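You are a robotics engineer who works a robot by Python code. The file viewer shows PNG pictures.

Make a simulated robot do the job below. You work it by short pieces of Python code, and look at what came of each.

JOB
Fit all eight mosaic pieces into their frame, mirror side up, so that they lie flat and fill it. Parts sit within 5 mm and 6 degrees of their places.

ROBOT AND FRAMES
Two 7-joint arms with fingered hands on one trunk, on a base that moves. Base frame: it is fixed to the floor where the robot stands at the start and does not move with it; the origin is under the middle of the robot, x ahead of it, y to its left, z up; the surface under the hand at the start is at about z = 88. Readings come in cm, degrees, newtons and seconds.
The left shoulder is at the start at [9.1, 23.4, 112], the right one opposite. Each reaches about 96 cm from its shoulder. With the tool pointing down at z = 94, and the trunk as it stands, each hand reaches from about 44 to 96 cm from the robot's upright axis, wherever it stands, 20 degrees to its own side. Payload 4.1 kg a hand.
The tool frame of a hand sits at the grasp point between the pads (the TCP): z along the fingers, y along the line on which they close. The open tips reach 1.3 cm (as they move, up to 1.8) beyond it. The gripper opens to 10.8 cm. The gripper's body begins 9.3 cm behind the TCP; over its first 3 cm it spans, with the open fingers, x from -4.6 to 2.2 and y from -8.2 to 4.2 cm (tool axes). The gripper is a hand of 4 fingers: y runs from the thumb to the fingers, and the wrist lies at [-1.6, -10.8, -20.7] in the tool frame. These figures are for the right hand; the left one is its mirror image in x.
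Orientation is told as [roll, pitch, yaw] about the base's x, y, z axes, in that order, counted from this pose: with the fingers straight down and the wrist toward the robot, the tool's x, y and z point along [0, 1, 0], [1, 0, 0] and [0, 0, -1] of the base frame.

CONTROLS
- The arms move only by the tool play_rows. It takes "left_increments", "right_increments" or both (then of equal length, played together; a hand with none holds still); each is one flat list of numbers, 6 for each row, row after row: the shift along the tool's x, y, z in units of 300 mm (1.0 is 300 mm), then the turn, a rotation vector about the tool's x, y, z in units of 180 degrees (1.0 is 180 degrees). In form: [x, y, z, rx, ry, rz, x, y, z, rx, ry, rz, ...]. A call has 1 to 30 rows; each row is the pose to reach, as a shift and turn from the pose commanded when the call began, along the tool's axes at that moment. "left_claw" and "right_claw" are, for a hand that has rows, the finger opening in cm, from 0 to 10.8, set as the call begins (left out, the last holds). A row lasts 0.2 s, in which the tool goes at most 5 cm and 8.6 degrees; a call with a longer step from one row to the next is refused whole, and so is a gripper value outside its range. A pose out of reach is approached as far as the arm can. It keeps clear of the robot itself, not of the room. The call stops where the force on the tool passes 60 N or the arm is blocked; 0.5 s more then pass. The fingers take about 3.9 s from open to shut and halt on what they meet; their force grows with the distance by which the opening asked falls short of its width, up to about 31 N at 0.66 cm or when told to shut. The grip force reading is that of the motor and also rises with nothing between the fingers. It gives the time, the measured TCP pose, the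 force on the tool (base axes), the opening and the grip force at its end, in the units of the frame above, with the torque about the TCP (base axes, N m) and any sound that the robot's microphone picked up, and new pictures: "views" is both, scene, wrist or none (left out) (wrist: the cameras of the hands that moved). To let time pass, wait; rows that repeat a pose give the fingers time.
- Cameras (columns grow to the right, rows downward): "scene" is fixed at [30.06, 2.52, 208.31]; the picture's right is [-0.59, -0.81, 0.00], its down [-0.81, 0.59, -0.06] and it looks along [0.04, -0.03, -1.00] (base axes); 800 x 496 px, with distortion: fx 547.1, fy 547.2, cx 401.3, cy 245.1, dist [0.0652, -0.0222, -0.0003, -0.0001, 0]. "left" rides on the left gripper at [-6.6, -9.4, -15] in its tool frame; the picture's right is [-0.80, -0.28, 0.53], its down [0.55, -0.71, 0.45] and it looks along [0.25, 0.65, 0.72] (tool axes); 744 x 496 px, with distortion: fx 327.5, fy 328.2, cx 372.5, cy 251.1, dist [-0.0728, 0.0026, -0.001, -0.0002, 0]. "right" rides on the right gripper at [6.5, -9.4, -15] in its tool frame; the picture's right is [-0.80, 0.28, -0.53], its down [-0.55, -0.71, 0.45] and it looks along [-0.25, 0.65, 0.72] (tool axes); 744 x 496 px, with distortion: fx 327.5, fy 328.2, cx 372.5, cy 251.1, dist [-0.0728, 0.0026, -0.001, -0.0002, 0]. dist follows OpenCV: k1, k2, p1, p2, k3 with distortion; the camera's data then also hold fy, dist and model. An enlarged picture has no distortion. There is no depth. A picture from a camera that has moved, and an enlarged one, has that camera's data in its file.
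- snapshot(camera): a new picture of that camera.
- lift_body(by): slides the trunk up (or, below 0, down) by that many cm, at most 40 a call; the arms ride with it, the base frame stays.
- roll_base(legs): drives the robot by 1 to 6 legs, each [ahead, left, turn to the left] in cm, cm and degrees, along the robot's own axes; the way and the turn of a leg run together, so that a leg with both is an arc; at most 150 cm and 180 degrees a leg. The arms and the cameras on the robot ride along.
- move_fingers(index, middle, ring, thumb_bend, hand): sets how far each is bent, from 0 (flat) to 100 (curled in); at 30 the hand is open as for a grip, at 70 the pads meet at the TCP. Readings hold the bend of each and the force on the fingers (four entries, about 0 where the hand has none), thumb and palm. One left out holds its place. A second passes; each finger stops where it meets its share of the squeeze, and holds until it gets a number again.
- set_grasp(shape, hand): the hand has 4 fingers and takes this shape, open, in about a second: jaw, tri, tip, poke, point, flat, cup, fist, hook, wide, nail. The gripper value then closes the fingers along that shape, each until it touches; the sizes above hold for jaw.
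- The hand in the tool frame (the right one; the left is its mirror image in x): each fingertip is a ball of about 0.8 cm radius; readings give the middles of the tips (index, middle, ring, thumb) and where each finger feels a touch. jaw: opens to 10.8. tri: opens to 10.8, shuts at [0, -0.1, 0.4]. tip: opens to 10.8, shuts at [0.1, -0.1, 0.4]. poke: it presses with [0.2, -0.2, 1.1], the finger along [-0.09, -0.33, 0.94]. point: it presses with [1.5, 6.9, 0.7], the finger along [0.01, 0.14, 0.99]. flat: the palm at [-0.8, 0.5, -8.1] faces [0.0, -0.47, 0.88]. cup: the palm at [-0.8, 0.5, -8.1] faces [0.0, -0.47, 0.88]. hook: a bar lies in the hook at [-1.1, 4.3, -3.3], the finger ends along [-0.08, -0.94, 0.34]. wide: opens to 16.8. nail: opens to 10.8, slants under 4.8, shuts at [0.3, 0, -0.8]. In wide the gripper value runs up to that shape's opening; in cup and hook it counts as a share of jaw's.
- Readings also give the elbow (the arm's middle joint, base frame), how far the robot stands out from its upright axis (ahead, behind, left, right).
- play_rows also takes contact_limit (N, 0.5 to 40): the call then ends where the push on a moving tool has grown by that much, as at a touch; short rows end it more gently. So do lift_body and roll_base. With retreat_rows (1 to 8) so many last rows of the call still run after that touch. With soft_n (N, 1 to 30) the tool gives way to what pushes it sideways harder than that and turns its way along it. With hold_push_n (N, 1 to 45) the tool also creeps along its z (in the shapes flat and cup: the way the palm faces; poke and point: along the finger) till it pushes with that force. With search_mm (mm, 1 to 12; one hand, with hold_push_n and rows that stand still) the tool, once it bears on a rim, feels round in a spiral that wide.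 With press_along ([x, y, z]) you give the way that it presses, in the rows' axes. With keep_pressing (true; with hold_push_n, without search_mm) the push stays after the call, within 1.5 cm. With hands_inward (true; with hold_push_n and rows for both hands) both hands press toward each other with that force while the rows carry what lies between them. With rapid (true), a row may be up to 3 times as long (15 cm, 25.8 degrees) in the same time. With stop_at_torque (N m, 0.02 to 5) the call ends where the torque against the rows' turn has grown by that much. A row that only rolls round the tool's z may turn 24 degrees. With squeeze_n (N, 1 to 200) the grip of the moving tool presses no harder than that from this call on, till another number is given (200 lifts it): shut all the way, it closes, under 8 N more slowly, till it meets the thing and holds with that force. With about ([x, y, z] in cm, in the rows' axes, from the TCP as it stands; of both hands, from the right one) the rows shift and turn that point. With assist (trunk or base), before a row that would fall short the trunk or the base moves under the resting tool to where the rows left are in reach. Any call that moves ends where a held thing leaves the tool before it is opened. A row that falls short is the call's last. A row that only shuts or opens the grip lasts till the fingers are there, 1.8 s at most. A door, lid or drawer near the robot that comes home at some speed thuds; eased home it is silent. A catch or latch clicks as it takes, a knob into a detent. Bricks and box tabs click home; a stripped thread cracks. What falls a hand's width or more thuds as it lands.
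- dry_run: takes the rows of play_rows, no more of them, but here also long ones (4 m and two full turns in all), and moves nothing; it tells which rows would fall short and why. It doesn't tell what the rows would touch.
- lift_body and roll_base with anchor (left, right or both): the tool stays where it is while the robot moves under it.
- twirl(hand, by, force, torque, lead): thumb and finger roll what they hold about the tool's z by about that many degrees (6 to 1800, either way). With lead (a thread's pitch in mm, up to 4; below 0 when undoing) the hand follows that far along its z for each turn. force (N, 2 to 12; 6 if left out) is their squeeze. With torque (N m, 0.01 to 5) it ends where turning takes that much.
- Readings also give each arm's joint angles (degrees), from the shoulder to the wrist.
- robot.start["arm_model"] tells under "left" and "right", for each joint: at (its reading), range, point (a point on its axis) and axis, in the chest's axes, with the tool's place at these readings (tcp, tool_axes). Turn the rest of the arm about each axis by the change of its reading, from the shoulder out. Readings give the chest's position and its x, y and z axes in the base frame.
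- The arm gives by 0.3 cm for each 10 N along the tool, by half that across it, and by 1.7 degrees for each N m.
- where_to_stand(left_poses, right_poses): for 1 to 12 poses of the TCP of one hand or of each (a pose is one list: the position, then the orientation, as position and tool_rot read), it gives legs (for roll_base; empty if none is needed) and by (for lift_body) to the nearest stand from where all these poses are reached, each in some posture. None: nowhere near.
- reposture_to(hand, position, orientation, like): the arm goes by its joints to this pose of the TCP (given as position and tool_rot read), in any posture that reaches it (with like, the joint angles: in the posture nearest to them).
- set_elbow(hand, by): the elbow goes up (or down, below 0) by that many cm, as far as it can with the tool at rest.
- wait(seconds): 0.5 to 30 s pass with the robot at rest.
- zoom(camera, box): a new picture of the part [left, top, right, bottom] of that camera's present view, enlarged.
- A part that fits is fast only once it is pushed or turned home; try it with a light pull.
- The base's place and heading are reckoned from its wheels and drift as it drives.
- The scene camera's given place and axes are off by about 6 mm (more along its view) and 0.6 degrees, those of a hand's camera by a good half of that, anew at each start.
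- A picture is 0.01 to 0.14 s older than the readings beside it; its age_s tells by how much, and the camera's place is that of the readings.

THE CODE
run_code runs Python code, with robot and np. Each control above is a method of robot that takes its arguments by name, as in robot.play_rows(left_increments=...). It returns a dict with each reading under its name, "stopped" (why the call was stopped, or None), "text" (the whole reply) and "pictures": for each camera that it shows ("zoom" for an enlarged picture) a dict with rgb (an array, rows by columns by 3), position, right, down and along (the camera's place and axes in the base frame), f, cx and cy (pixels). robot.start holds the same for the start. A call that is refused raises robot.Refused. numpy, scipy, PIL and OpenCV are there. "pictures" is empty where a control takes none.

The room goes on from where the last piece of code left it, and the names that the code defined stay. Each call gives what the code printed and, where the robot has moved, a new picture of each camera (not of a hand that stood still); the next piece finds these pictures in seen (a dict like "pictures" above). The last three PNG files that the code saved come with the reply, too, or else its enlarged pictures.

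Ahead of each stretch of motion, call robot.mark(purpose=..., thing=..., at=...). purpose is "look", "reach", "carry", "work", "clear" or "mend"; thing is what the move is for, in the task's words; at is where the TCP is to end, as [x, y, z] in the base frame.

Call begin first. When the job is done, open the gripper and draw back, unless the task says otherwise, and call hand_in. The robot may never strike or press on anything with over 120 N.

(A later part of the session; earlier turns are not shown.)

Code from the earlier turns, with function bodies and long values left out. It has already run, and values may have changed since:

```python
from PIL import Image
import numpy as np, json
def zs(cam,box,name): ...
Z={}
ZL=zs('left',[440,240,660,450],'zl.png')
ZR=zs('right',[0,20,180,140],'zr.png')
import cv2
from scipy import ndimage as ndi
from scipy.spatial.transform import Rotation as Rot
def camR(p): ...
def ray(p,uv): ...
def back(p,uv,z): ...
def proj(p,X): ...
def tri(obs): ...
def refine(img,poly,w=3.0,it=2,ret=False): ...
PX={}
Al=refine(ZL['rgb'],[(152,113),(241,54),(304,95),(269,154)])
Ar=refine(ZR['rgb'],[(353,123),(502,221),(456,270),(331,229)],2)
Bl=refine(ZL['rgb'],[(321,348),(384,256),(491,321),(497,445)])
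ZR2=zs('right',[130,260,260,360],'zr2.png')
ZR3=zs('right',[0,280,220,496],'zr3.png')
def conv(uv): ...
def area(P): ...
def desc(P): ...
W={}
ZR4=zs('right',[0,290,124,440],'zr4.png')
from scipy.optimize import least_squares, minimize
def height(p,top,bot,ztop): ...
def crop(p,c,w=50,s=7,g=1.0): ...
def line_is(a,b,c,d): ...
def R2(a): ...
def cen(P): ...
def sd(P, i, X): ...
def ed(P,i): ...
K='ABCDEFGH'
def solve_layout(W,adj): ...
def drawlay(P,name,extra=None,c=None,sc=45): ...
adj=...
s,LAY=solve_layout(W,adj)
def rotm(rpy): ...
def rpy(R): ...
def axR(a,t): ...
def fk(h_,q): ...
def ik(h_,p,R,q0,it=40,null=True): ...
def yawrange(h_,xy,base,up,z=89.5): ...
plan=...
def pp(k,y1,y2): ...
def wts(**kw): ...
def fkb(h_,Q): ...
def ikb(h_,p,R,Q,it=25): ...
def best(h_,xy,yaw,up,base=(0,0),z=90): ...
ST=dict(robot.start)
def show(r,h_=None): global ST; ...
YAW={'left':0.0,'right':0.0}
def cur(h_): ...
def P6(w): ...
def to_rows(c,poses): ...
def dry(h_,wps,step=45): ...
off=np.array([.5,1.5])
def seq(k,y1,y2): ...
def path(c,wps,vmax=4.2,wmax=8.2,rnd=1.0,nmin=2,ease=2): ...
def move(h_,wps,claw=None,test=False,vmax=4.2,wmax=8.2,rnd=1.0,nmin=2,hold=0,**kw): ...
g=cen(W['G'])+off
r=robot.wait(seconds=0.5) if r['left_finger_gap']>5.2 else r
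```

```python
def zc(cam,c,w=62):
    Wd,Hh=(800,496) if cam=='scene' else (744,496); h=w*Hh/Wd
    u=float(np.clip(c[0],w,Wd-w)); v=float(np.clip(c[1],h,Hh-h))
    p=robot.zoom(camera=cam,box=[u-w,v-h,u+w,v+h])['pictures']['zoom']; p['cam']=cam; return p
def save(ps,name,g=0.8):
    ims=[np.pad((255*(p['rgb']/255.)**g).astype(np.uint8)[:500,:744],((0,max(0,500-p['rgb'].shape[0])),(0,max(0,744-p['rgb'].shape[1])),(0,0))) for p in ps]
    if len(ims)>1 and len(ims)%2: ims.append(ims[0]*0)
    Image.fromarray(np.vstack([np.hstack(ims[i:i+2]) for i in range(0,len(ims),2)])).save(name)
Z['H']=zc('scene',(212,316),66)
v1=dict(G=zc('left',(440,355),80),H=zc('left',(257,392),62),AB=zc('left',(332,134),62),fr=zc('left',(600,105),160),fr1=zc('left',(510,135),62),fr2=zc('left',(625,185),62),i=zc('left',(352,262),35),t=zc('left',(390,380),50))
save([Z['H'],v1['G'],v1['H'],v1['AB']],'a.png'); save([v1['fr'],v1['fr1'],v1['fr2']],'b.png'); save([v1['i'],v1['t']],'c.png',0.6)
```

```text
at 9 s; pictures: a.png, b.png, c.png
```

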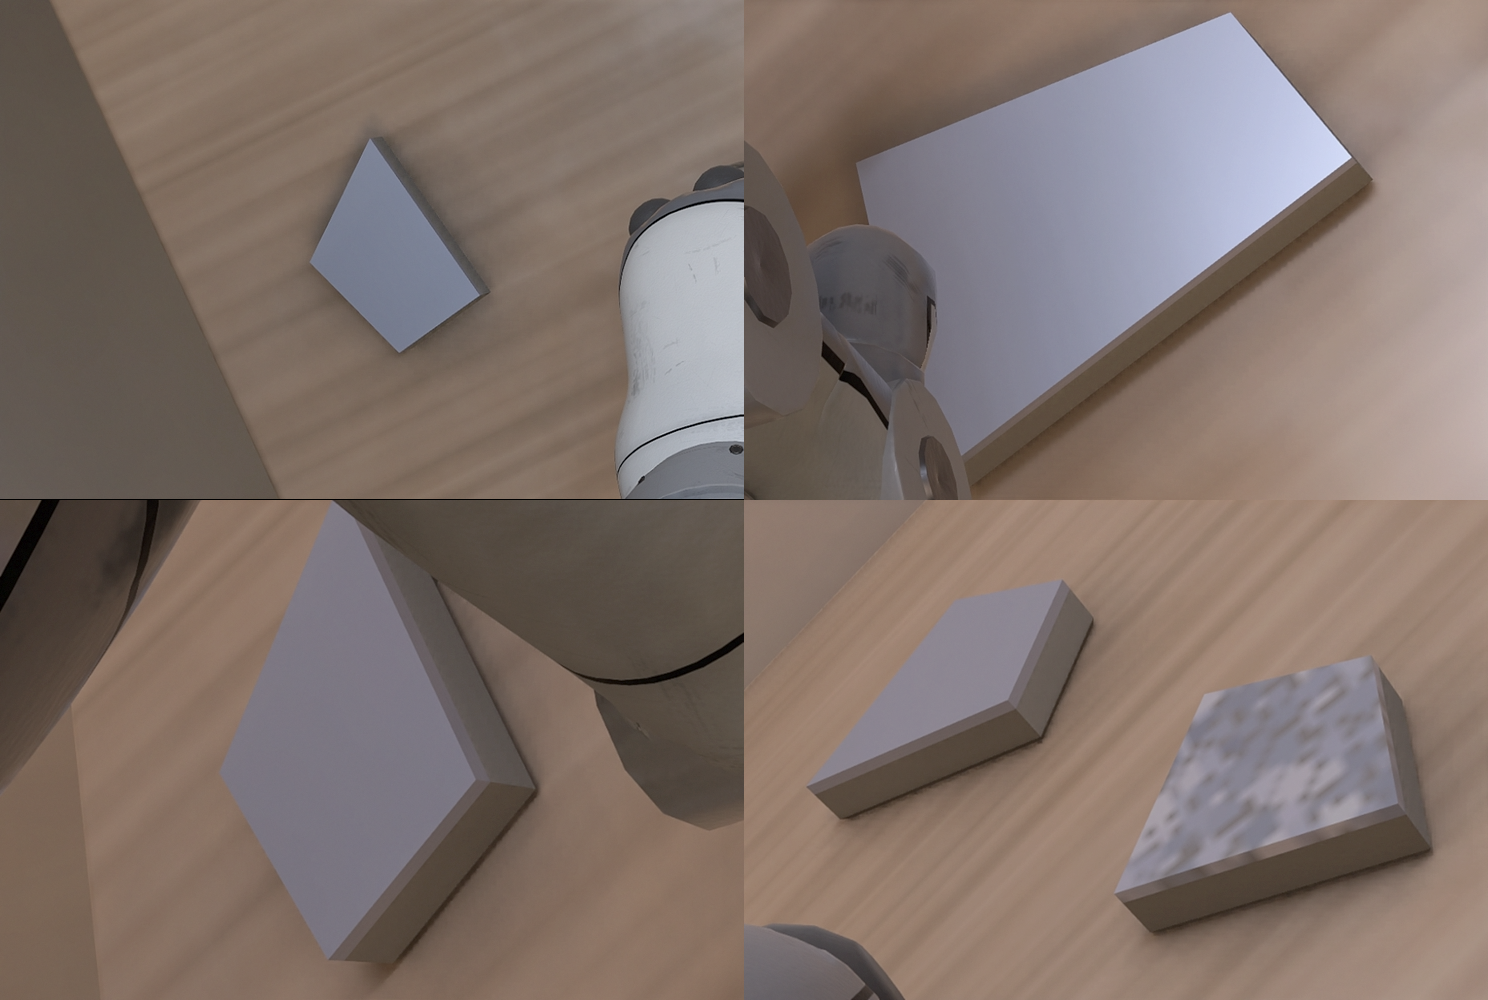

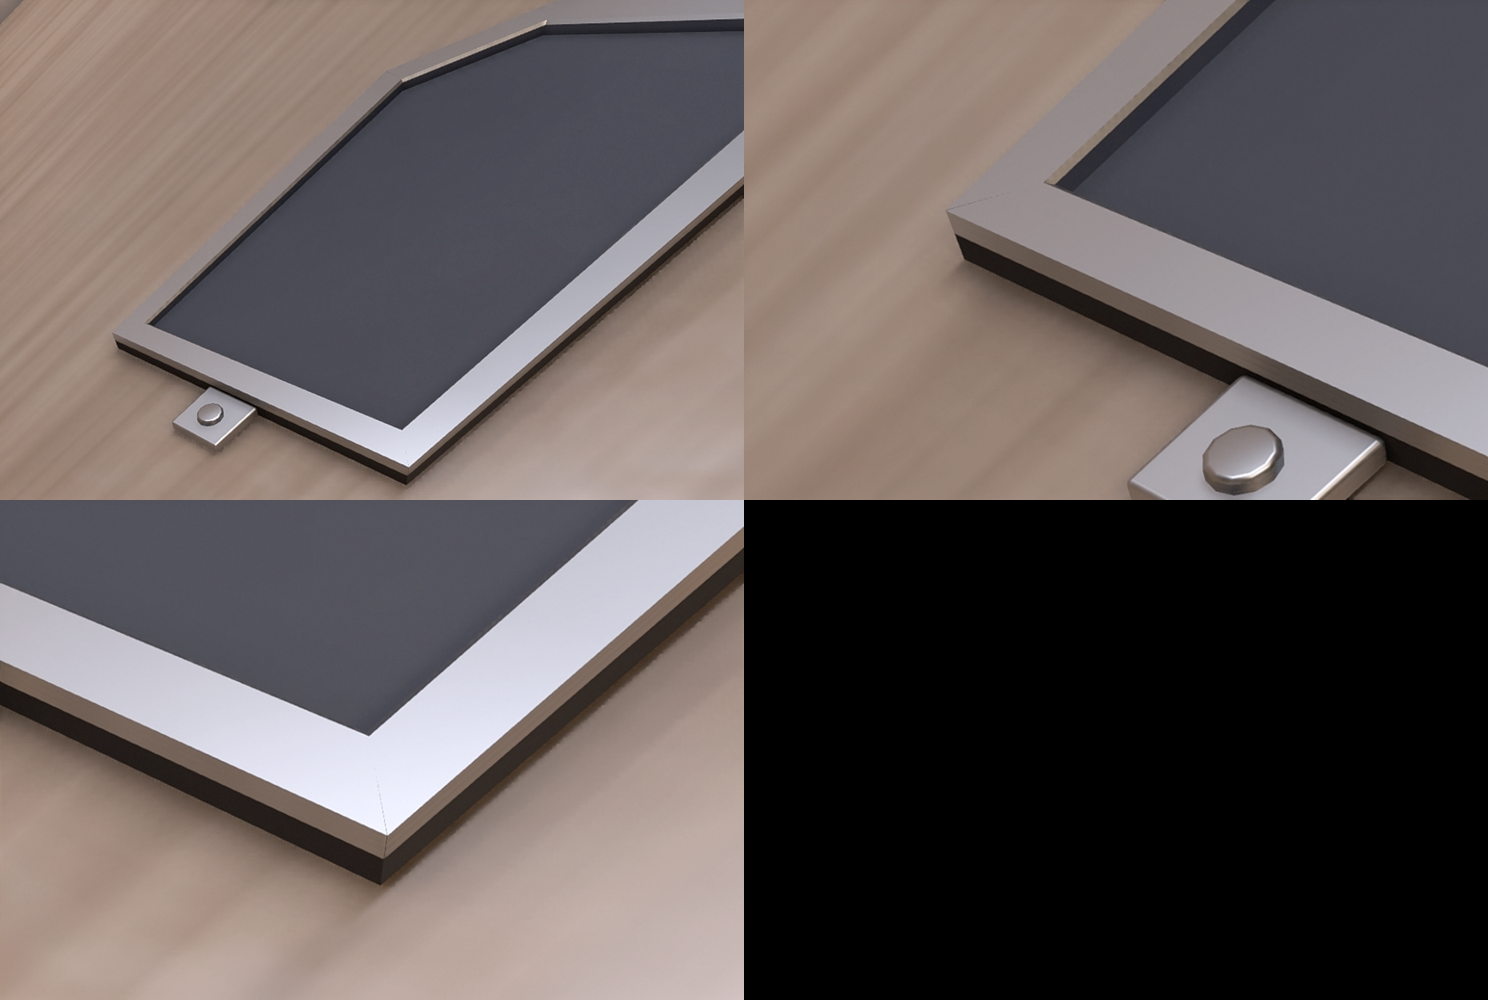

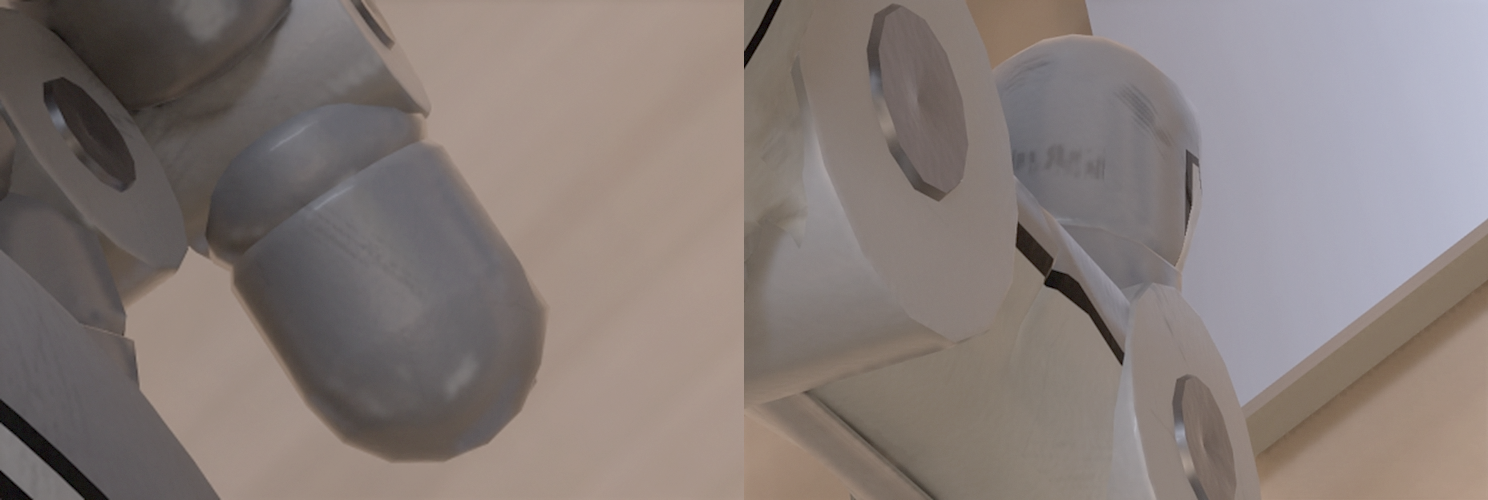

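```python
PX['H']=refine(Z['H']['rgb'],[(370,138),(480,295),(399,352),(309,262)],2.5)
W['H']=back(Z['H'],PX['H'],88.8)[:,:2]; print(desc(W['H']))
for k in Z: Z[k]['cam']='scene'; Z[k]['view']='s'
ZL['cam']='left';ZL['view']='l0'
for p in (ZR,ZR2,ZR3,ZR4): p['cam']='right';p['view']='r0'
for p in v1.values(): p['view']='l1'
OBS=[]  # (pic,key,index,uv,level)
def addc(p,k,d,o=(0,0),lev='top'):
    for i,uv in (d.items() if isinstance(d,dict) else enumerate(d)): OBS.append((p,k,i,np.array(uv,float)-o,lev))
for k in PX: addc(Z[k],k,PX[k])
addc(ZL,'A',Al);addc(ZL,'B',Bl);addc(ZR,'A',Ar);addc(ZR,'B',{2:(204,317.5),3:(146,399)})
addc(ZR2,'C',refine(ZR2['rgb'],[(447,82),(550,181),(389,401),(209,321)],2))
addc(ZR3,'D',{0:(388,342),1:(408,359),2:(392,476),4:(281,411)})
addc(ZR4,'out',{1:(221,93),2:(180,273)}); addc(ZR4,'in',{1:(167,110),2:(127,264)})
addc(v1['G'],'G',{0:(856,162),1:(1230,12),2:(1352,157)},(744,0))
addc(v1['H'],'H',{1:(477,780),2:(328,959),3:(219,772)},(0,500))
addc(v1['AB'],'A',[(806,786),(957,599),(1062,580),(1008,700)],(744,500)); addc(v1['AB'],'B',[(1114,893),(1205,693),(1373,656),(1397,804)],(744,500))
addc(v1['fr1'],'out',{0:(946,211)},(744,0));addc(v1['fr1'],'in',{0:(1043,182)},(744,0))
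addc(v1['fr2'],'out',{4:(387,835)},(0,500));addc(v1['fr2'],'in',{4:(369,736)},(0,500))
addc(v1['fr'],'in',{1:(401,79),2:(546,20)})
addc(v1['G'],'G',{2:(1372,179)},(744,0),'bot'); addc(v1['H'],'H',{1:(535,789)},(0,500),'bot'); addc(v1['AB'],'A',{3:(1041,738)},(744,500),'bot'); addc(v1['AB'],'B',{3:(1431,850),0:(1152,932)},(744,500),'bot')
addc(v1['fr2'],'out',{4:(381,885)},(0,500),'bot');addc(v1['fr1'],'out',{0:(965,260)},(744,0),'bot')
addc(v1['fr2'],'out',{4:(384,859)},(0,500),'floor');addc(v1['fr1'],'out',{0:(955,235)},(744,0),'floor')
def framepoly(f,d=0):
    x,y,a,Lx,Ly,c=f[:6]; hx,hy=Lx/2+d,Ly/2+d; c=c+d*(2-np.sqrt(2))
    return np.array([(hx,hy),(hx,-hy+c),(hx-c,-hy),(-hx,-hy),(-hx,hy)])@R2(a).T+[x,y]
PAR={'scene':np.zeros(6),'left':np.zeros(6),'right':np.zeros(6),'z':np.array([88.8,88.8,87.6,88.2]),'frame':np.array([36.6,0.3,-10.5,11.92,18.17,3.2,1.06])}
for k in K: PAR[k]=W[k].ravel().copy()
def corr(p,par=None):
    par=par or PAR; q=dict(p); R=camR(p); pos=np.array(p['position'],float)
    for key in (p['cam'],'v_'+p.get('view','')):
        if key in par:
            d=par[key]; pos=pos+R@d[:3]; R=R@Rot.from_rotvec(np.radians(d[3:])).as_matrix()
    q['position']=pos; q['right'],q['down'],q['along']=R.T; return q
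def poly3(k,lev='top',par=None):
    par=par or PAR; z=par['z']
    P=framepoly(par['frame'],par['frame'][6] if k=='out' else 0) if k in('in','out') else par[k].reshape(-1,2)
    zz={'top':z[1] if k in('in','out') else z[0],'bot':z[2],'floor':z[3]}[lev]
    return np.c_[P,np.full(len(P),zz)]
EOBS=[] # (pic,key,edge,uv[2])
def BA(verbose=True):
    for o in OBS+EOBS:
        if o[0]['cam']!='scene': PAR.setdefault('v_'+o[0]['view'],np.zeros(6))
    keys=list(PAR); idx=np.cumsum([0]+[len(PAR[k]) for k in keys])
    un=lambda x:{k:x[idx[i]:idx[i+1]] for i,k in enumerate(keys)}
    def f(x):
        par=un(x); cc={}; pc={}; r=[]
        def pr(p,k,lev):
            if id(p) not in cc: cc[id(p)]=corr(p,par)
            if (id(p),k,lev) not in pc: pc[id(p),k,lev]=proj(cc[id(p)],poly3(k,lev,par))
            return pc[id(p),k,lev]
        for p,k,i,uv,lev in OBS: r+=list((pr(p,k,lev)[i]-uv)/(0.5 if p['cam']=='scene' else 1.0))
        for p,k,i,uv in EOBS: r+=list(sd(pr(p,k,'top'),i,uv)/0.7)
        for k in keys:
            if k=='scene': r+=list(par[k]/[.5,.5,1,.5,.5,.5])
            elif k in('left','right'): r+=list(par[k]/[.25,.25,.4,.3,.3,.3])
            elif k.startswith('v_'): r+=list(par[k]/[.03,.03,.03,.06,.06,.06])
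        return np.array(r)
    s=least_squares(f,np.concatenate([PAR[k] for k in keys]),loss='soft_l1',f_scale=2,max_nfev=40,x_scale='jac')
    PAR.update(un(s.x)); sg=un(np.sqrt(np.diag(np.linalg.pinv(s.jac.T@s.jac))))
    if verbose:
        for k in keys:
            if k not in K: print(k,PAR[k],'+-',sg[k])
        print('rms',np.sqrt(np.mean(s.fun**2)),'worst',[(OBS[j//2][0]['view'],*OBS[j//2][1:3],round(s.fun[j],1)) if j<2*len(OBS) else (int(j),round(s.fun[j],1)) for j in np.argsort(-abs(s.fun))[:6]])
    return s
s=BA(False); s=BA()
for k in K: print(k,cen(PAR[k].reshape(-1,2)))
```

```text
('L', [6.84, 3.47, 4.55, 4.83], 'ang', [61.0, 89.9, 99.7, 109.5], 'dir', [179.5, 89.4, 9.0, -61.4], 'area', np.float64(-22.24))
scene [-0.09  0.16 -1.06 -0.5  -0.3  -0.31] +- [0.34 0.32 0.33 0.13 0.17 0.14]
left [-0.18  0.27  0.07 -0.12  0.59 -0.31] +- [0.18 0.17 0.23 0.1  0.11 0.11]
right [ 0.22  0.19  0.16 -0.24 -0.98  0.04] +- [0.23 0.21 0.28 0.14 0.2  0.13]
z [88.92 88.73 87.64 88.19] +- [0.26 0.26 0.26 0.26]
frame [ 36.06   1.59 -10.11  12.02  18.36   3.24   1.06] +- [0.21 0.18 0.14 0.03 0.05 0.01 0.01]
v_l0 [ 0.01  0.    0.01 -0.01  0.02  0.01] +- [0.03 0.03 0.03 0.06 0.06 0.06]
v_r0 [ 0.    0.    0.   -0.01 -0.02  0.  ] +- [0.03 0.03 0.03 0.06 0.06 0.06]
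v_l1 [-0.01 -0.   -0.01  0.    0.   -0.02] +- [0.03 0.03 0.03 0.06 0.06 0.06]
rms 16.096417305420353 worst [('r0', 'B', 3, np.float64(-223.8)), ('r0', 'B', 2, np.float64(81.0)), ('r0', 'B', 2, np.float64(-57.9)), ('r0', 'B', 3, np.float64(-5.7)), (212, np.float64(-3.3)), ('s', 'B', 3, np.float64(-2.4))]
A [74.02 16.5 ]
B [59.62 15.87]
C [ 51.18 -18.57]
D [ 33.64 -22.85]
E [ 24.89 -25.04]
F [ 20.14 -39.65]
G [35.33 28.49]
H [46.43 42.72]
at 9 s; pictures: none, as the robot has not moved
```

```python
OBS=[o for o in OBS if not(o[0] is ZR and o[1]=='B')]; addc(ZR,'B',{1:(204,317.5),2:(146,399)})
s=BA()
def updW():
    for k in K: W[k]=PAR[k].reshape(-1,2).copy()
    W['in']=poly3('in')[:,:2];W['out']=poly3('out')[:,:2]
updW()
sl,LAY=solve_layout(W,adj); print(sl.x[-2:],sl.fun)
for k in K: print(k,cen(W[k]),cen(LAY[k]),sl.x[3*K.index(k)+2].round(2))
def over(p,polys,sc=1,g=0.7):
    im=(255*(p['rgb']/255.)**g).astype(np.uint8).copy(); q=corr(p)
    cols=[(255,0,0),(0,255,0),(255,255,0),(0,255,255),(255,0,255)]
    for j,P in enumerate(polys):
        uv=proj(q,P)
        for i in range(len(uv)):
            a,b=uv[i],uv[(i+1)%len(uv)]; n=int(min(600,max(2,np.linalg.norm(b-a)/8)))
            for t in np.linspace(0,1,n):
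                c=a+(b-a)*t
                if 0<=c[0]<im.shape[1] and 0<=c[1]<im.shape[0]: cv2.circle(im,(int(c[0]*16),int(c[1]*16)),10,cols[j%5],-1,cv2.LINE_AA,4)
    return {'rgb':im}
# profile across the far rim's inner wall
p=v1['fr1']; q=corr(p); Pin=poly3('in'); a,b=Pin[0],Pin[1]
dz=np.arange(0.3,-1.0,-0.03)
prof=np.array([np.mean([[ndi.map_coordinates(p['rgb'][...,c].astype(float),proj(q,a+(b-a)*t+[0,0,d])[:,::-1].T,order=1)[0] for c in range(3)] for t in np.linspace(.08,.3,8)],0) for d in dz])
print([(round(d,2),int(x[0])) for d,x in zip(dz.tolist(),prof)])
vd=a+(b-a)*.2-q['position']; nn=np.r_[R2(PAR['frame'][2])@[1,0],0]; print('slope',vd@nn/-vd[2])
Image.fromarray(np.hstack([crop(p,(330,160),50,7,0.6),crop(Z['frame'],(160,205),25,14,0.6)])).save('c.png')
```

```text
scene [ 0.    0.12 -1.11 -0.47 -0.36 -0.37] +- [0.34 0.31 0.32 0.13 0.17 0.13]
left [-0.2   0.18  0.09 -0.14  0.54 -0.34] +- [0.18 0.16 0.23 0.1  0.11 0.11]
right [ 0.07  0.2   0.03 -0.04 -0.61 -0.04] +- [0.21 0.21 0.27 0.13 0.17 0.13]
z [88.96 88.74 87.67 88.21] +- [0.25 0.25 0.25 0.25]
frame [ 36.16   1.54 -10.06  12.03  18.36   3.24   1.06] +- [0.2  0.17 0.14 0.03 0.05 0.01 0.01]
v_l0 [ 0.01  0.   -0.    0.    0.02  0.01] +- [0.03 0.03 0.03 0.06 0.06 0.06]
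v_r0 [ 0.    0.    0.   -0.   -0.02 -0.  ] +- [0.03 0.03 0.03 0.06 0.06 0.06]
v_l1 [-0.01  0.    0.   -0.01 -0.   -0.02] +- [0.03 0.03 0.03 0.06 0.06 0.06]
rms 0.5885280234442876 worst [('l1', 'out', 0, np.float64(-2.5)), (212, np.float64(-2.0)), ('r0', 'out', 2, np.float64(-1.9)), ('r0', 'B', 2, np.float64(-1.9)), (206, np.float64(1.8)), ('s', 'out', 0, np.float64(1.6))]
[0.11 0.19] [-0.    0.   -0.01  0.01 -0.   -0.    0.    0.01 -0.   -0.    0.   -0.01  0.   -0.    0.    0.    0.   -0.    0.   -0.01 -0.    0.01  0.01 -0.01  0.01 -0.01
  0.    0.   -0.01  0.01  0.01 -0.    0.    0.   -0.   -0.   -0.    0.   -0.    0.01 -0.   -0.   -0.   -0.   -0.    0.    0.    0.  ]
A [74.13 16.5 ] [33.25  2.77] -119.18
B [59.7  15.86] [34.35  8.32] 144.32
C [ 51.31 -18.6 ] [38.89  3.93] 4.6
D [ 33.77 -22.9 ] [38.32 -5.07] 4.99
E [ 25.02 -25.1 ] [34.81 -4.47] 3.38
F [ 20.28 -39.7 ] [39.14 -0.39] -73.51
G [35.41 28.45] [31.42 -2.78] 3.42
H [46.49 42.71] [40.18  8.09] 170.11
[(0.3, 80), (0.27, 96), (0.24, 96), (0.21, 96), (0.18, 96), (0.15, 97), (0.12, 96), (0.09, 96), (0.06, 97), (0.03, 95), (0.0, 81), (-0.03, 82), (-0.06, 82), (-0.09, 83), (-0.12, 83), (-0.15, 84), (-0.18, 82), (-0.21, 33), (-0.24, 26), (-0.27, 26), (-0.3, 26), (-0.33, 26), (-0.36, 26), (-0.39, 26), (-0.42, 26), (-0.45, 26), (-0.48, 26), (-0.51, 25), (-0.54, 25), (-0.57, 26), (-0.6, 41), (-0.63, 45), (-0.66, 45), (-0.69, 46), (-0.72, 46), (-0.75, 46), (-0.78, 47), (-0.81, 47), (-0.84, 47), (-0.87, 48), (-0.9, 48), (-0.93, 49), (-0.96, 50), (-0.99, 50)]
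slope 0.9785951692227919
at 9 s; pictures: c.png
```

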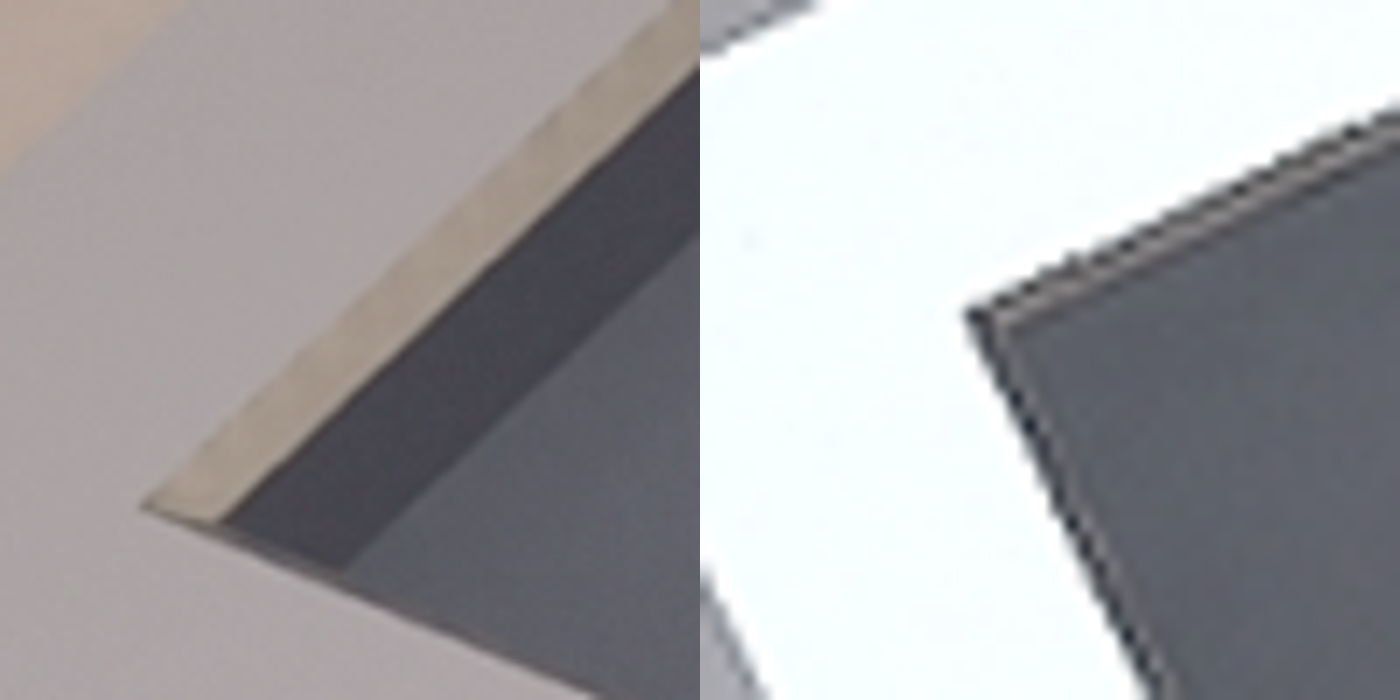

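```python
def tips(h_):
    c=cur(h_); return c[:3]+np.array(ST[h_+'_fingertips'])@rotm(c[3:]).T
def ball(p,X,r=0.8):
    d=X-corr(p)['position']; d/=np.linalg.norm(d); a=np.cross(d,[0,0,1]);a/=np.linalg.norm(a);b=np.cross(d,a); t=np.linspace(0,2*np.pi,40)[:,None]
    return X+r*(np.cos(t)*a+np.sin(t)*b)
T=tips('left')
save([over(v1['i'],[ball(v1['i'],T[0])]),over(v1['t'],[ball(v1['t'],T[3],0.9),poly3('G')]),over(v1['G'],[poly3('G'),poly3('G','bot')]),over(v1['fr'],[poly3('in'),poly3('out')])],'a.png',1)
```

```text
at 9 s; pictures: a.png
```

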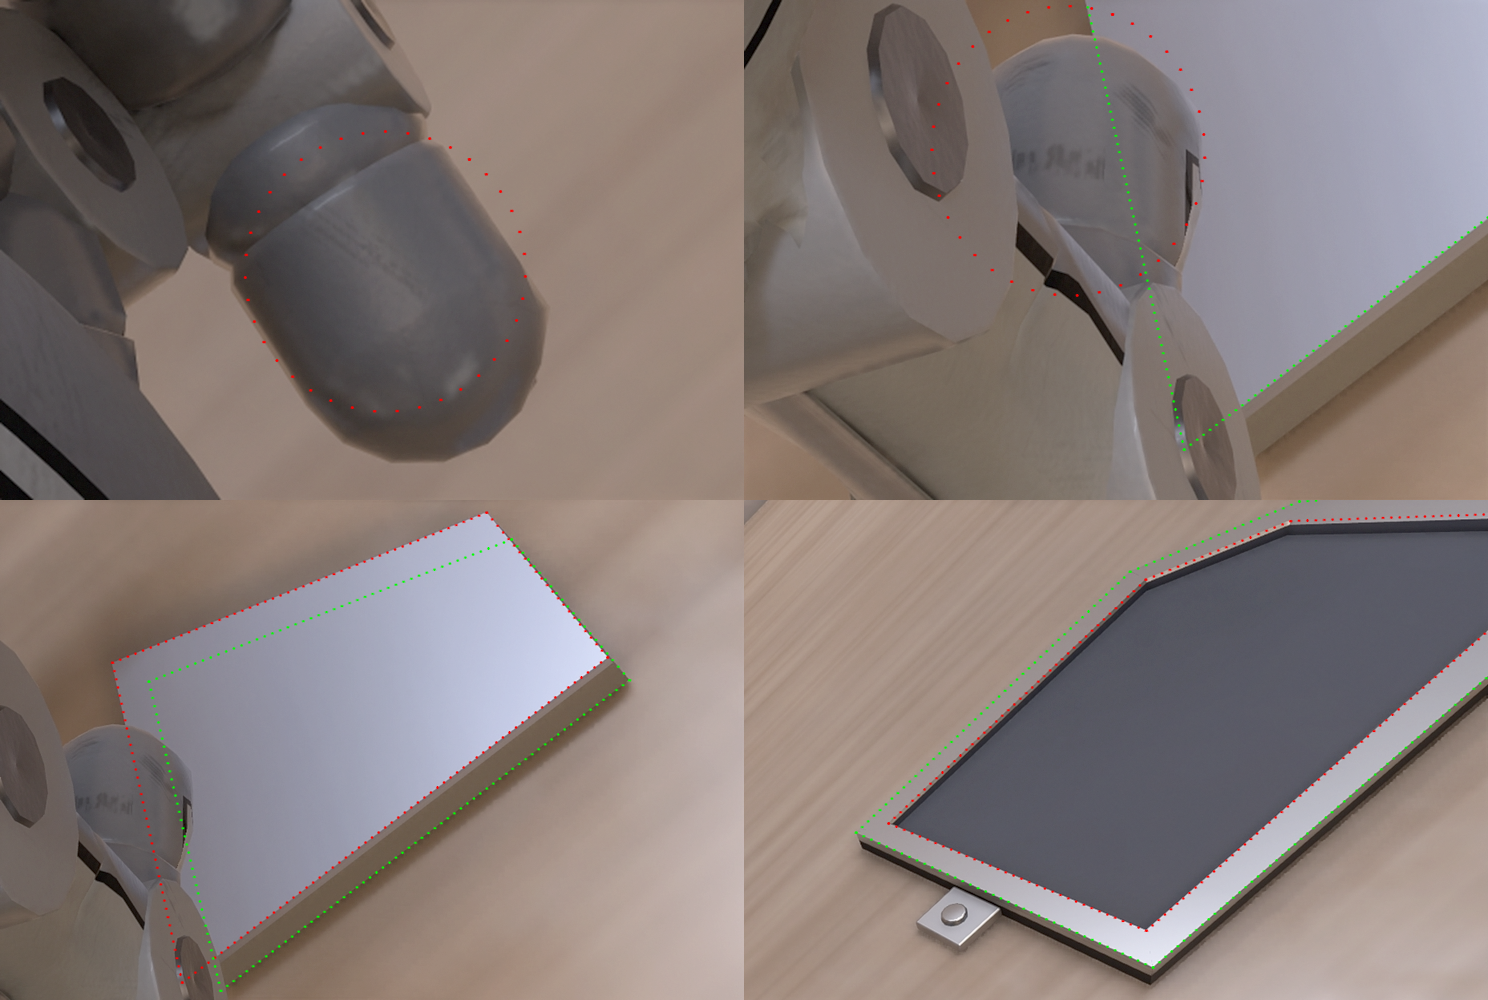

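```python
def nrm(P,i):
    a,b=ed(P,i); t=(b-a)/np.linalg.norm(b-a); return np.array([-t[1],t[0]])
def grip(P,ei,et,shift=0,dyaw=0):
    # index on edge ei, thumb on edge et -> middle of tip balls, yaw, width, contacts
    ni,nt=nrm(P,ei),nrm(P,et); a=ni-nt; a=R2(dyaw)@a/np.linalg.norm(a); c=cen(P)+shift*np.array([-a[1],a[0]])
    ci=c-a*sd(P,ei,c)[0]/(a@ni); ct=c-a*sd(P,et,c)[0]/(a@nt); bi,bt=ci+.8*ni,ct+.8*nt
    return (bi+bt)/2,np.degrees(np.arctan2(*(bi-bt)[::-1])),np.linalg.norm(ci-ct),np.array([bi,bt])
m_,y_,w_,b_=grip(W['G'],0,2); print(m_,y_,w_)
y_+=1.0; t_=m_-R2(y_)@[-0.02,0.1]+R2(y_)@[0.12,0]
r=move('left',[[*t_,90.5,y_],[*t_,89.6,y_]],vmax=2.5)
r=move('left',[[*t_,88.05,y_]],vmax=0.6,contact_limit=3)
save([zc('left',(400,320),130)],'a.png')
```

```text
[35.41 28.32] -22.30542805653676 3.9925950380912503
t 10.7 stopped None
  left {'position': [35.8, 28.27, 89.57], 'tool_rot': [0.2, 0.1, -21.5], 'force': [-0.2, -0.3, 0.2], 'torque': [-0.02, 0.03, 0.0], 'finger_gap': 4.8, 'grasp_force': 0.0, 'shape': 'nail', 'bend': [58.0, 93.0, 95.0, 29.0], 'finger forces': [0.0, 0.1, 0.1, 0.0, 0.0, 0.1], 'fingertips': [[0.02, 3.29, -0.81], [0.95, -0.39, -5.11], [2.77, -0.84, -5.84], [0.19, -3.34, -0.92]], 'joint angles': [-4.6, 68.6, -56.9, 131.4, -7.1, -45.0, 63.2], 'elbow': [6.54, 58.69, 121.92]}
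t 12.1 stopped None
Traceback (most recent call last):
  File "code19", line 12, in <module>
    r=move('left',[[*t_,88.05,y_]],vmax=0.6,contact_limit=3)
  File "code14", line 27, in move
    r=robot.play_rows(**a,**kw); YAW[h_]=ps[-1][5]; show(r,h_)
                                                    ~~~~^^^^^^
  File "code12", line 8, in show
    print(' ',x,{k[len(x)+1:]:(np.array(v).tolist()) for k,v in r.items() if k.startswith(x+'_')})
                               ~~~~~~~~^^^
ValueError: setting an array element with a sequence. The requested array has an inhomogeneous shape after 1 dimensions. The detected shape was (4,) + inhomogeneous part.
at 12 s; pictures: scene, left
```

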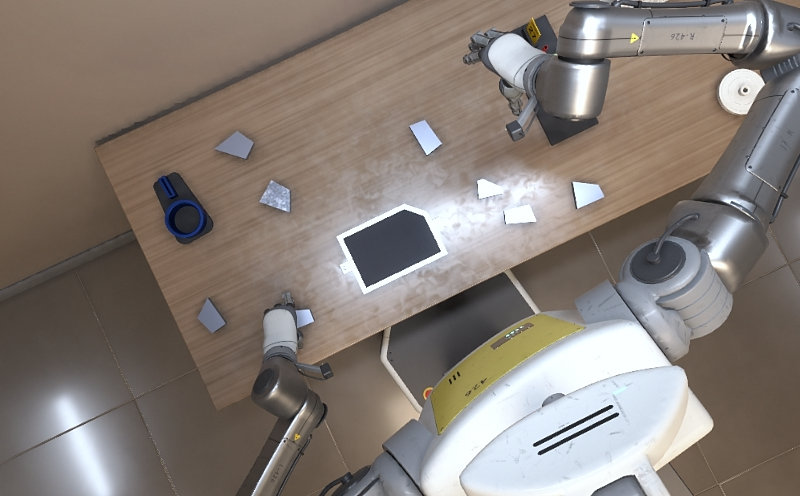

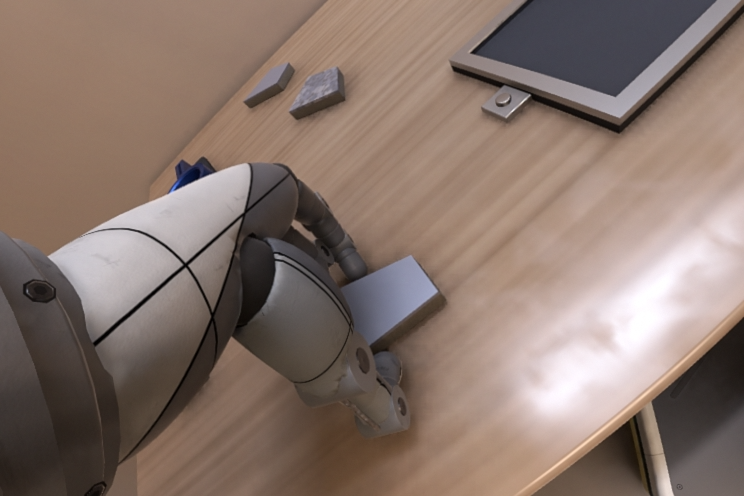

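```python
print({k:v for k,v in ST.items() if k.startswith('left')})
def show(r,h_=None):
    for x in ('left','right'):
        if x+'_position' in r:
            for k in [k for k in ST if k.startswith(x+'_')]: ST.pop(k)
    ST.update({k:v for k,v in r.items() if k!='pictures'})
    print('t',r.get('time'),'stopped',r['stopped'])
    for x in ([h_] if h_ else ['left','right']):
        print(' ',x,{k[len(x)+1:]:(v if not k.endswith('fingertips') else [v[0],v[3]]) for k,v in r.items() if k.startswith(x+'_') and not k.endswith(('shape','bend'))})
p=zc('left',(400,320),110); p['view']='l2'
save([over(p,[poly3('G'),poly3('G','bot')])],'a.png',1)
```

```text
{'left_position': [35.35, 28.16, 88.09], 'left_tool_rot': [-0.4, 0.2, -21.4], 'left_force': [0.1, 0.7, 2.3], 'left_torque': [-0.02, -0.09, 0.0], 'left_finger_gap': 4.82, 'left_grasp_force': 0.1, 'left_shape': 'nail', 'left_bend': [58.0, 93.0, 95.0, 29.0], 'left_finger forces': [1.8, 0.1, 0.0, 0.0, 0.0, 0.1], 'left_fingertips': [[0.02, 3.29, -0.81], [0.95, -0.39, -5.11], [2.77, -0.84, -5.84], [0.19, -3.34, -0.92]], 'left_joint angles': [-5.5, 67.1, -56.9, 129.1, -8.0, -43.3, 63.1], 'left_elbow': [5.96, 58.46, 120.75], "left joints allow a turn about the tool's z of": [310.0, -120.0], 'left_touch': [[-0.4, 3.0, 0.12], None, None, None]}
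at 12 s; pictures: a.png
```

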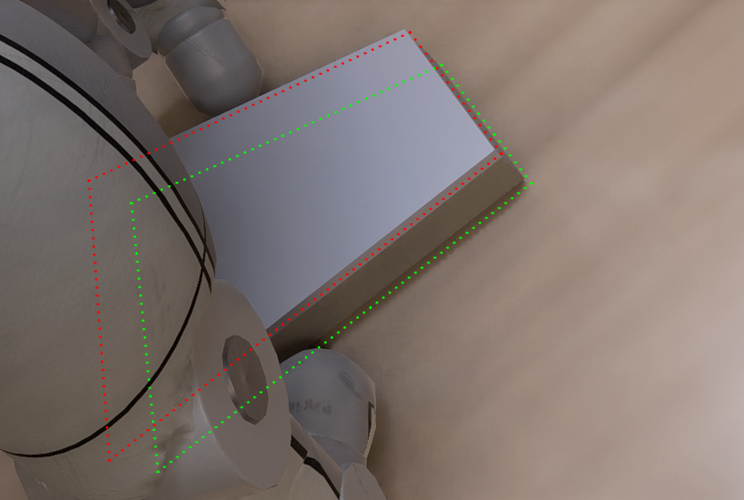

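```python
c=cur('left')
r=move('left',[[t_[0],t_[1],88.5,y_]],claw=0,squeeze_n=7,hold=1)
p=zc('left',(400,320),110); p['view']='l3'; pG3=p
save([over(p,[poly3('G'),poly3('G','bot')])],'a.png',1)
```

```text
t 13.2 stopped None
  left {'position': [35.48, 28.13, 88.39], 'tool_rot': [0.1, 0.1, -21.5], 'force': [0.0, 1.2, 0.5], 'torque': [0.0, -0.01, 0.0], 'finger_gap': 3.6, 'grasp_force': 6.6, 'finger forces': [2.4, 0.0, 0.1, 0.1, 2.5, 0.0], 'fingertips': [[-0.16, 2.42, -0.74], [0.21, -2.74, -0.89]], 'touch': [[0.01, 1.89, -0.65], None, None, [0.23, -1.99, -0.86]], 'joint angles': [-5.3, 67.2, -56.9, 129.6, -8.1, -44.1, 62.9], 'elbow': [5.96, 58.46, 120.75]}
at 13 s; pictures: scene, left, a.png
```

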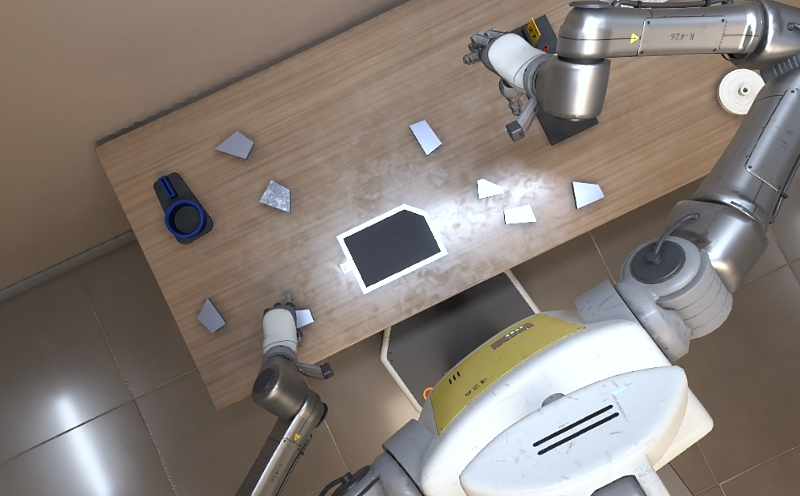

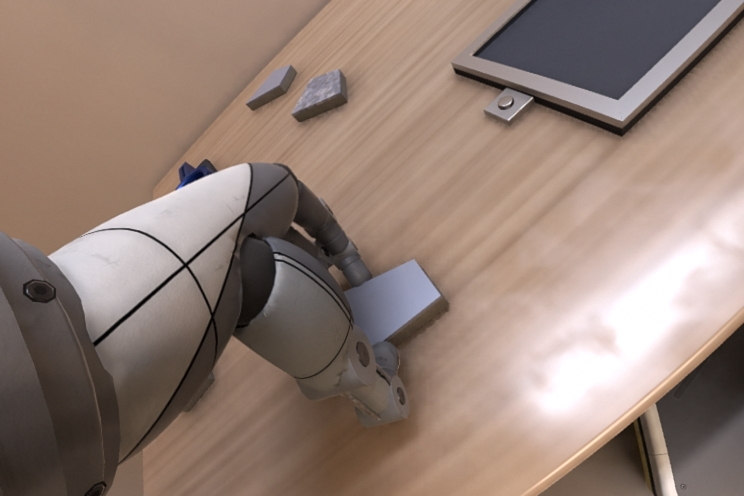

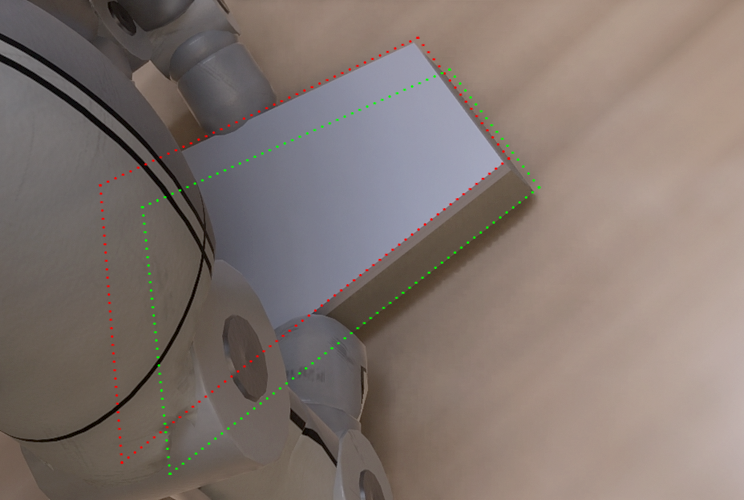

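```python
RAW={c:robot.start['pictures'][c] for c in ('left','right','scene')}
def toraw(p,uv):
    r=RAW[p['cam']]; n=np.c_[(np.atleast_2d(uv)-[p['cx'],p['cy']])/p['f'],np.ones(len(uv))]
    Km=np.array([[r['f'],0,r['cx']],[0,r['fy'],r['cy']],[0,0,1]]); return cv2.projectPoints(n,np.zeros(3),np.zeros(3),Km,np.array(r['dist'],float))[0].reshape(-1,2)
def handmask(h_,p):
    m=np.zeros((496,744),np.uint8); T=toraw(p,proj(corr(p),tips(h_)))
    if h_=='right': T[:,0]=744-T[:,0]
    cv2.fillPoly(m,[np.array([(0,225),(50,245),(245,157),(292,160),(325,200),(335,275),(358,320),(378,350),(340,405),(300,412),(235,348),(120,472),(110,496),(0,496)],np.int32)],1)
    I=lambda v:tuple(int(x) for x in v)
    cv2.line(m,(305,200),I(T[0]+[2,3]),1,38); cv2.line(m,(360,395),I(T[3]),1,42); cv2.line(m,I(T[3]+[3,48]),I(T[3]),1,42); cv2.circle(m,I(T[3]+[3,48]),32,1,-1)
    return m[:,::-1] if h_=='right' else m
VN=[10]
def look(cam,X,w=None,view=None,pad=12):
    s=robot.snapshot(camera=cam)['pictures'][cam]; s['cam']=cam
    uv=proj(corr(s),X); uv=np.clip(uv,0,[s['rgb'].shape[1],496]); lo,hi=uv.min(0),uv.max(0)
    w=w or min(372,max(62,(hi[0]-lo[0])/2+pad,((hi[1]-lo[1])/2+pad)*s['rgb'].shape[1]/496))
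    p=zc(cam,(lo+hi)/2,w); p['view']='s' if cam=='scene' else f"{cam[0]}{ST['time']}"
    if cam!='scene': p['mask']=handmask(cam,p)
    return p
def hull_mask(p,solids):
    m=np.zeros(p['rgb'].shape[:2],np.uint8); q=corr(p)
    for S in solids:
        uv=proj(q,np.vstack([S,S-[0,0,TH]])); cv2.fillConvexPoly(m,cv2.convexHull(np.clip(uv,-5000,5000).astype(np.int32)),1)
    return cv2.dilate(m,np.ones((9,9),np.uint8))
TH=1.29
def edge_meas(p,a,b,w=5,occ=None,minlen=25):
    # a,b pixel ends of predicted edge -> two pixel points on found edge, strength
    if 'g' not in p: p['g']=ndi.gaussian_filter(np.sqrt(p['rgb'].astype(float)*255),(0.8,0.8,0))
    g=p['g']; L=np.linalg.norm(b-a)
    if L<minlen or L>6000: return None
    t=(b-a)/L; n=np.array([-t[1],t[0]]); s=np.arange(5,L-5,2.); P=a+s[:,None]*t
    ok=(P[:,0]>w+2)&(P[:,0]<g.shape[1]-w-3)&(P[:,1]>w+2)&(P[:,1]<g.shape[0]-w-3); s=s[ok];P=P[ok]
    if len(s)<3: return None
    ok=np.ones(len(s),bool)
    if 'mask' in p: r=np.clip(toraw(p,P).round().astype(int),0,[743,495]); ok&=p['mask'][r[:,1],r[:,0]]==0
    if occ is not None: ok&=occ[P[:,1].astype(int),P[:,0].astype(int)]==0
    s=s[ok];P=P[ok]
    if len(s)*2<minlen-10: return None
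    off=np.arange(-w,w+.01,0.25); Q=P[:,None]+off[None,:,None]*n
    v=np.stack([ndi.map_coordinates(g[...,c],[Q[...,1],Q[...,0]],order=1) for c in range(3)],-1)
    gr=np.linalg.norm(ndi.gaussian_filter(v,(1,2,0),order=(0,1,0),mode='nearest'),axis=-1)*4; gr=np.sqrt(gr)
    u=(s-s[0])/(s[-1]-s[0]); N=len(off); i0,i1=np.meshgrid(np.arange(N),np.arange(N),indexing='ij')
    J=np.rint(i0[...,None]*(1-u)+i1[...,None]*u).astype(int); sc=gr[np.arange(len(s)),J].mean(-1)
    a0,a1=np.unravel_index(sc.argmax(),sc.shape)
    if min(a0,a1)==0 or max(a0,a1)==N-1: return None
    return np.array([P[0]+off[a0]*n,P[-1]+off[a1]*n]),sc.max()**2,len(s)*2
def add_edges(p,keys,w=6,occ=None,thr=3.0):
    q=corr(p); out=[]
    for k in keys:
        X=poly3(k)
        if ((X-q['position'])@q['along']).min()<3: continue
        uv=proj(q,X)
        for i in range(len(uv)):
            e=edge_meas(p,*ed(uv,i),w,occ,40)
            if e and e[1]>thr: EOBS.append((p,k,i,e[0])); out.append((k,i,sd(uv,i,e[0]).round(1).tolist(),round(float(e[1]),1)))
    print(out)
PRI=[lambda par:[(par['z'][2]-87.97)/0.04]]
import inspect
def BA(verbose=True):
    for o in OBS+EOBS:
        if o[0]['cam']!='scene': PAR.setdefault('v_'+o[0]['view'],np.zeros(6))
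    keys=list(PAR); idx=np.cumsum([0]+[len(PAR[k]) for k in keys])
    un=lambda x:{k:x[idx[i]:idx[i+1]] for i,k in enumerate(keys)}
    def f(x):
        par=un(x); cc={}; pc={}; r=[]
        def pr(p,k,lev):
            if id(p) not in cc: cc[id(p)]=corr(p,par)
            if (id(p),k,lev) not in pc: pc[id(p),k,lev]=proj(cc[id(p)],poly3(k,lev,par))
            return pc[id(p),k,lev]
        for p,k,i,uv,lev in OBS: r+=list((pr(p,k,lev)[i]-uv)/(0.5 if p['cam']=='scene' else 1.0))
        for p,k,i,uv in EOBS: r+=list(sd(pr(p,k,'top'),i,uv)/0.7)
        for k in keys:
            if k=='scene': r+=list(par[k]/[.5,.5,1,.5,.5,.5])
            elif k in('left','right'): r+=list(par[k]/[.25,.25,.4,.35,.35,.35])
            elif k.startswith('v_'): r+=list(par[k]/[.03,.03,.03,.06,.06,.06])
        for g in PRI: r+=g(par)
        return np.array(r)
    s=least_squares(f,np.concatenate([PAR[k] for k in keys]),loss='soft_l1',f_scale=1.5,max_nfev=15,x_scale='jac',ftol=1e-4)
    PAR.update(un(s.x)); sg=un(np.sqrt(np.diag(np.linalg.pinv(s.jac.T@s.jac)))); AO=OBS+EOBS
    if verbose:
        for k in keys[:5]: print(k,PAR[k],'+-',sg[k])
        print(keys[-1],PAR[keys[-1]])
        print('rms',np.sqrt(np.mean(s.fun**2)).round(2),'worst',[(AO[j//2][0]['view'],*AO[j//2][1:3],round(float(s.fun[j]),1)) if j<2*len(AO) else (int(j-2*len(AO)),round(float(s.fun[j]),1)) for j in np.argsort(-abs(s.fun))[:6]])
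    updW()
BA()
pa=look('left',poly3('out')[[0,4]],pad=40); pb=look('left',np.vstack([poly3('A'),poly3('B')]))
add_edges(pa,['in','out'],4); add_edges(pb,['A','B'],6)
BA()
save([over(pa,[poly3('in'),poly3('out')]),over(pb,[poly3('A'),poly3('B')]),over(pG3,[poly3('G'),poly3('G','bot')])],'a.png',1)
```

```text
scene [ 0.    0.14 -1.27 -0.48 -0.38 -0.35] +- [0.35 0.31 0.3  0.13 0.17 0.14]
left [-0.37  0.11 -0.11 -0.15  0.55 -0.32] +- [0.13 0.15 0.15 0.1  0.11 0.11]
right [ 0.12  0.08 -0.17 -0.04 -0.63 -0.01] +- [0.22 0.19 0.19 0.14 0.18 0.13]
z [89.25 89.03 87.96 88.5 ] +- [0.04 0.05 0.04 0.05]
frame [ 36.13   1.61 -10.08  12.02  18.35   3.24   1.06] +- [0.2  0.17 0.14 0.03 0.05 0.01 0.01]
v_l1 [-0.01 -0.   -0.    0.   -0.01 -0.02]
rms 0.59 worst [('l1', 'out', 0, -2.6), ('r0', 'out', 2, -2.0), ('r0', 'B', 2, -2.0), (16, -1.8), ('l1', 'out', 0, -1.7), ('l1', 'B', 3, 1.6)]
[('in', 0, [1.3, 0.5], 5.9), ('in', 3, [-0.8, -0.8], 47.8), ('in', 4, [-3.8, -3.3], 20.7), ('out', 0, [1.2, 1.0], 4.2), ('out', 3, [-0.8, -0.8], 33.7), ('out', 4, [-3.8, -3.2], 13.4)]
[('A', 0, [1.2, 0.7], 6.7), ('A', 1, [2.8, 2.3], 6.7), ('A', 2, [-0.0, -0.2], 16.3), ('A', 3, [-2.3, -2.5], 24.1), ('B', 0, [-0.0, -0.7], 9.9), ('B', 1, [2.5, 2.5], 7.8), ('B', 2, [3.5, 2.3], 13.6), ('B', 3, [-2.0, -2.7], 24.3)]
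scene [ 0.    0.13 -1.33 -0.49 -0.38 -0.34] +- [0.34 0.31 0.27 0.13 0.17 0.13]
left [-0.36  0.1  -0.12 -0.12  0.54 -0.27] +- [0.13 0.15 0.14 0.09 0.1  0.1 ]
right [ 0.11  0.1  -0.2  -0.02 -0.6  -0.  ] +- [0.21 0.19 0.19 0.14 0.18 0.13]
z [89.25 89.01 87.96 88.48] +- [0.04 0.05 0.04 0.05]
frame [ 36.13   1.62 -10.09  12.02  18.36   3.24   1.06] +- [0.2  0.17 0.14 0.03 0.04 0.01 0.01]
v_l13.2 [ 0.01 -0.02 -0.    0.02  0.02  0.01]
rms 0.58 worst [('l1', 'out', 0, -3.1), ('r0', 'B', 2, -2.1), ('r0', 'out', 2, -1.9), ('r0', 'B', 2, -1.9), ('l1', 'out', 0, -1.9), ('l1', 'H', 1, 1.7)]
at 13 s; pictures: a.png
```

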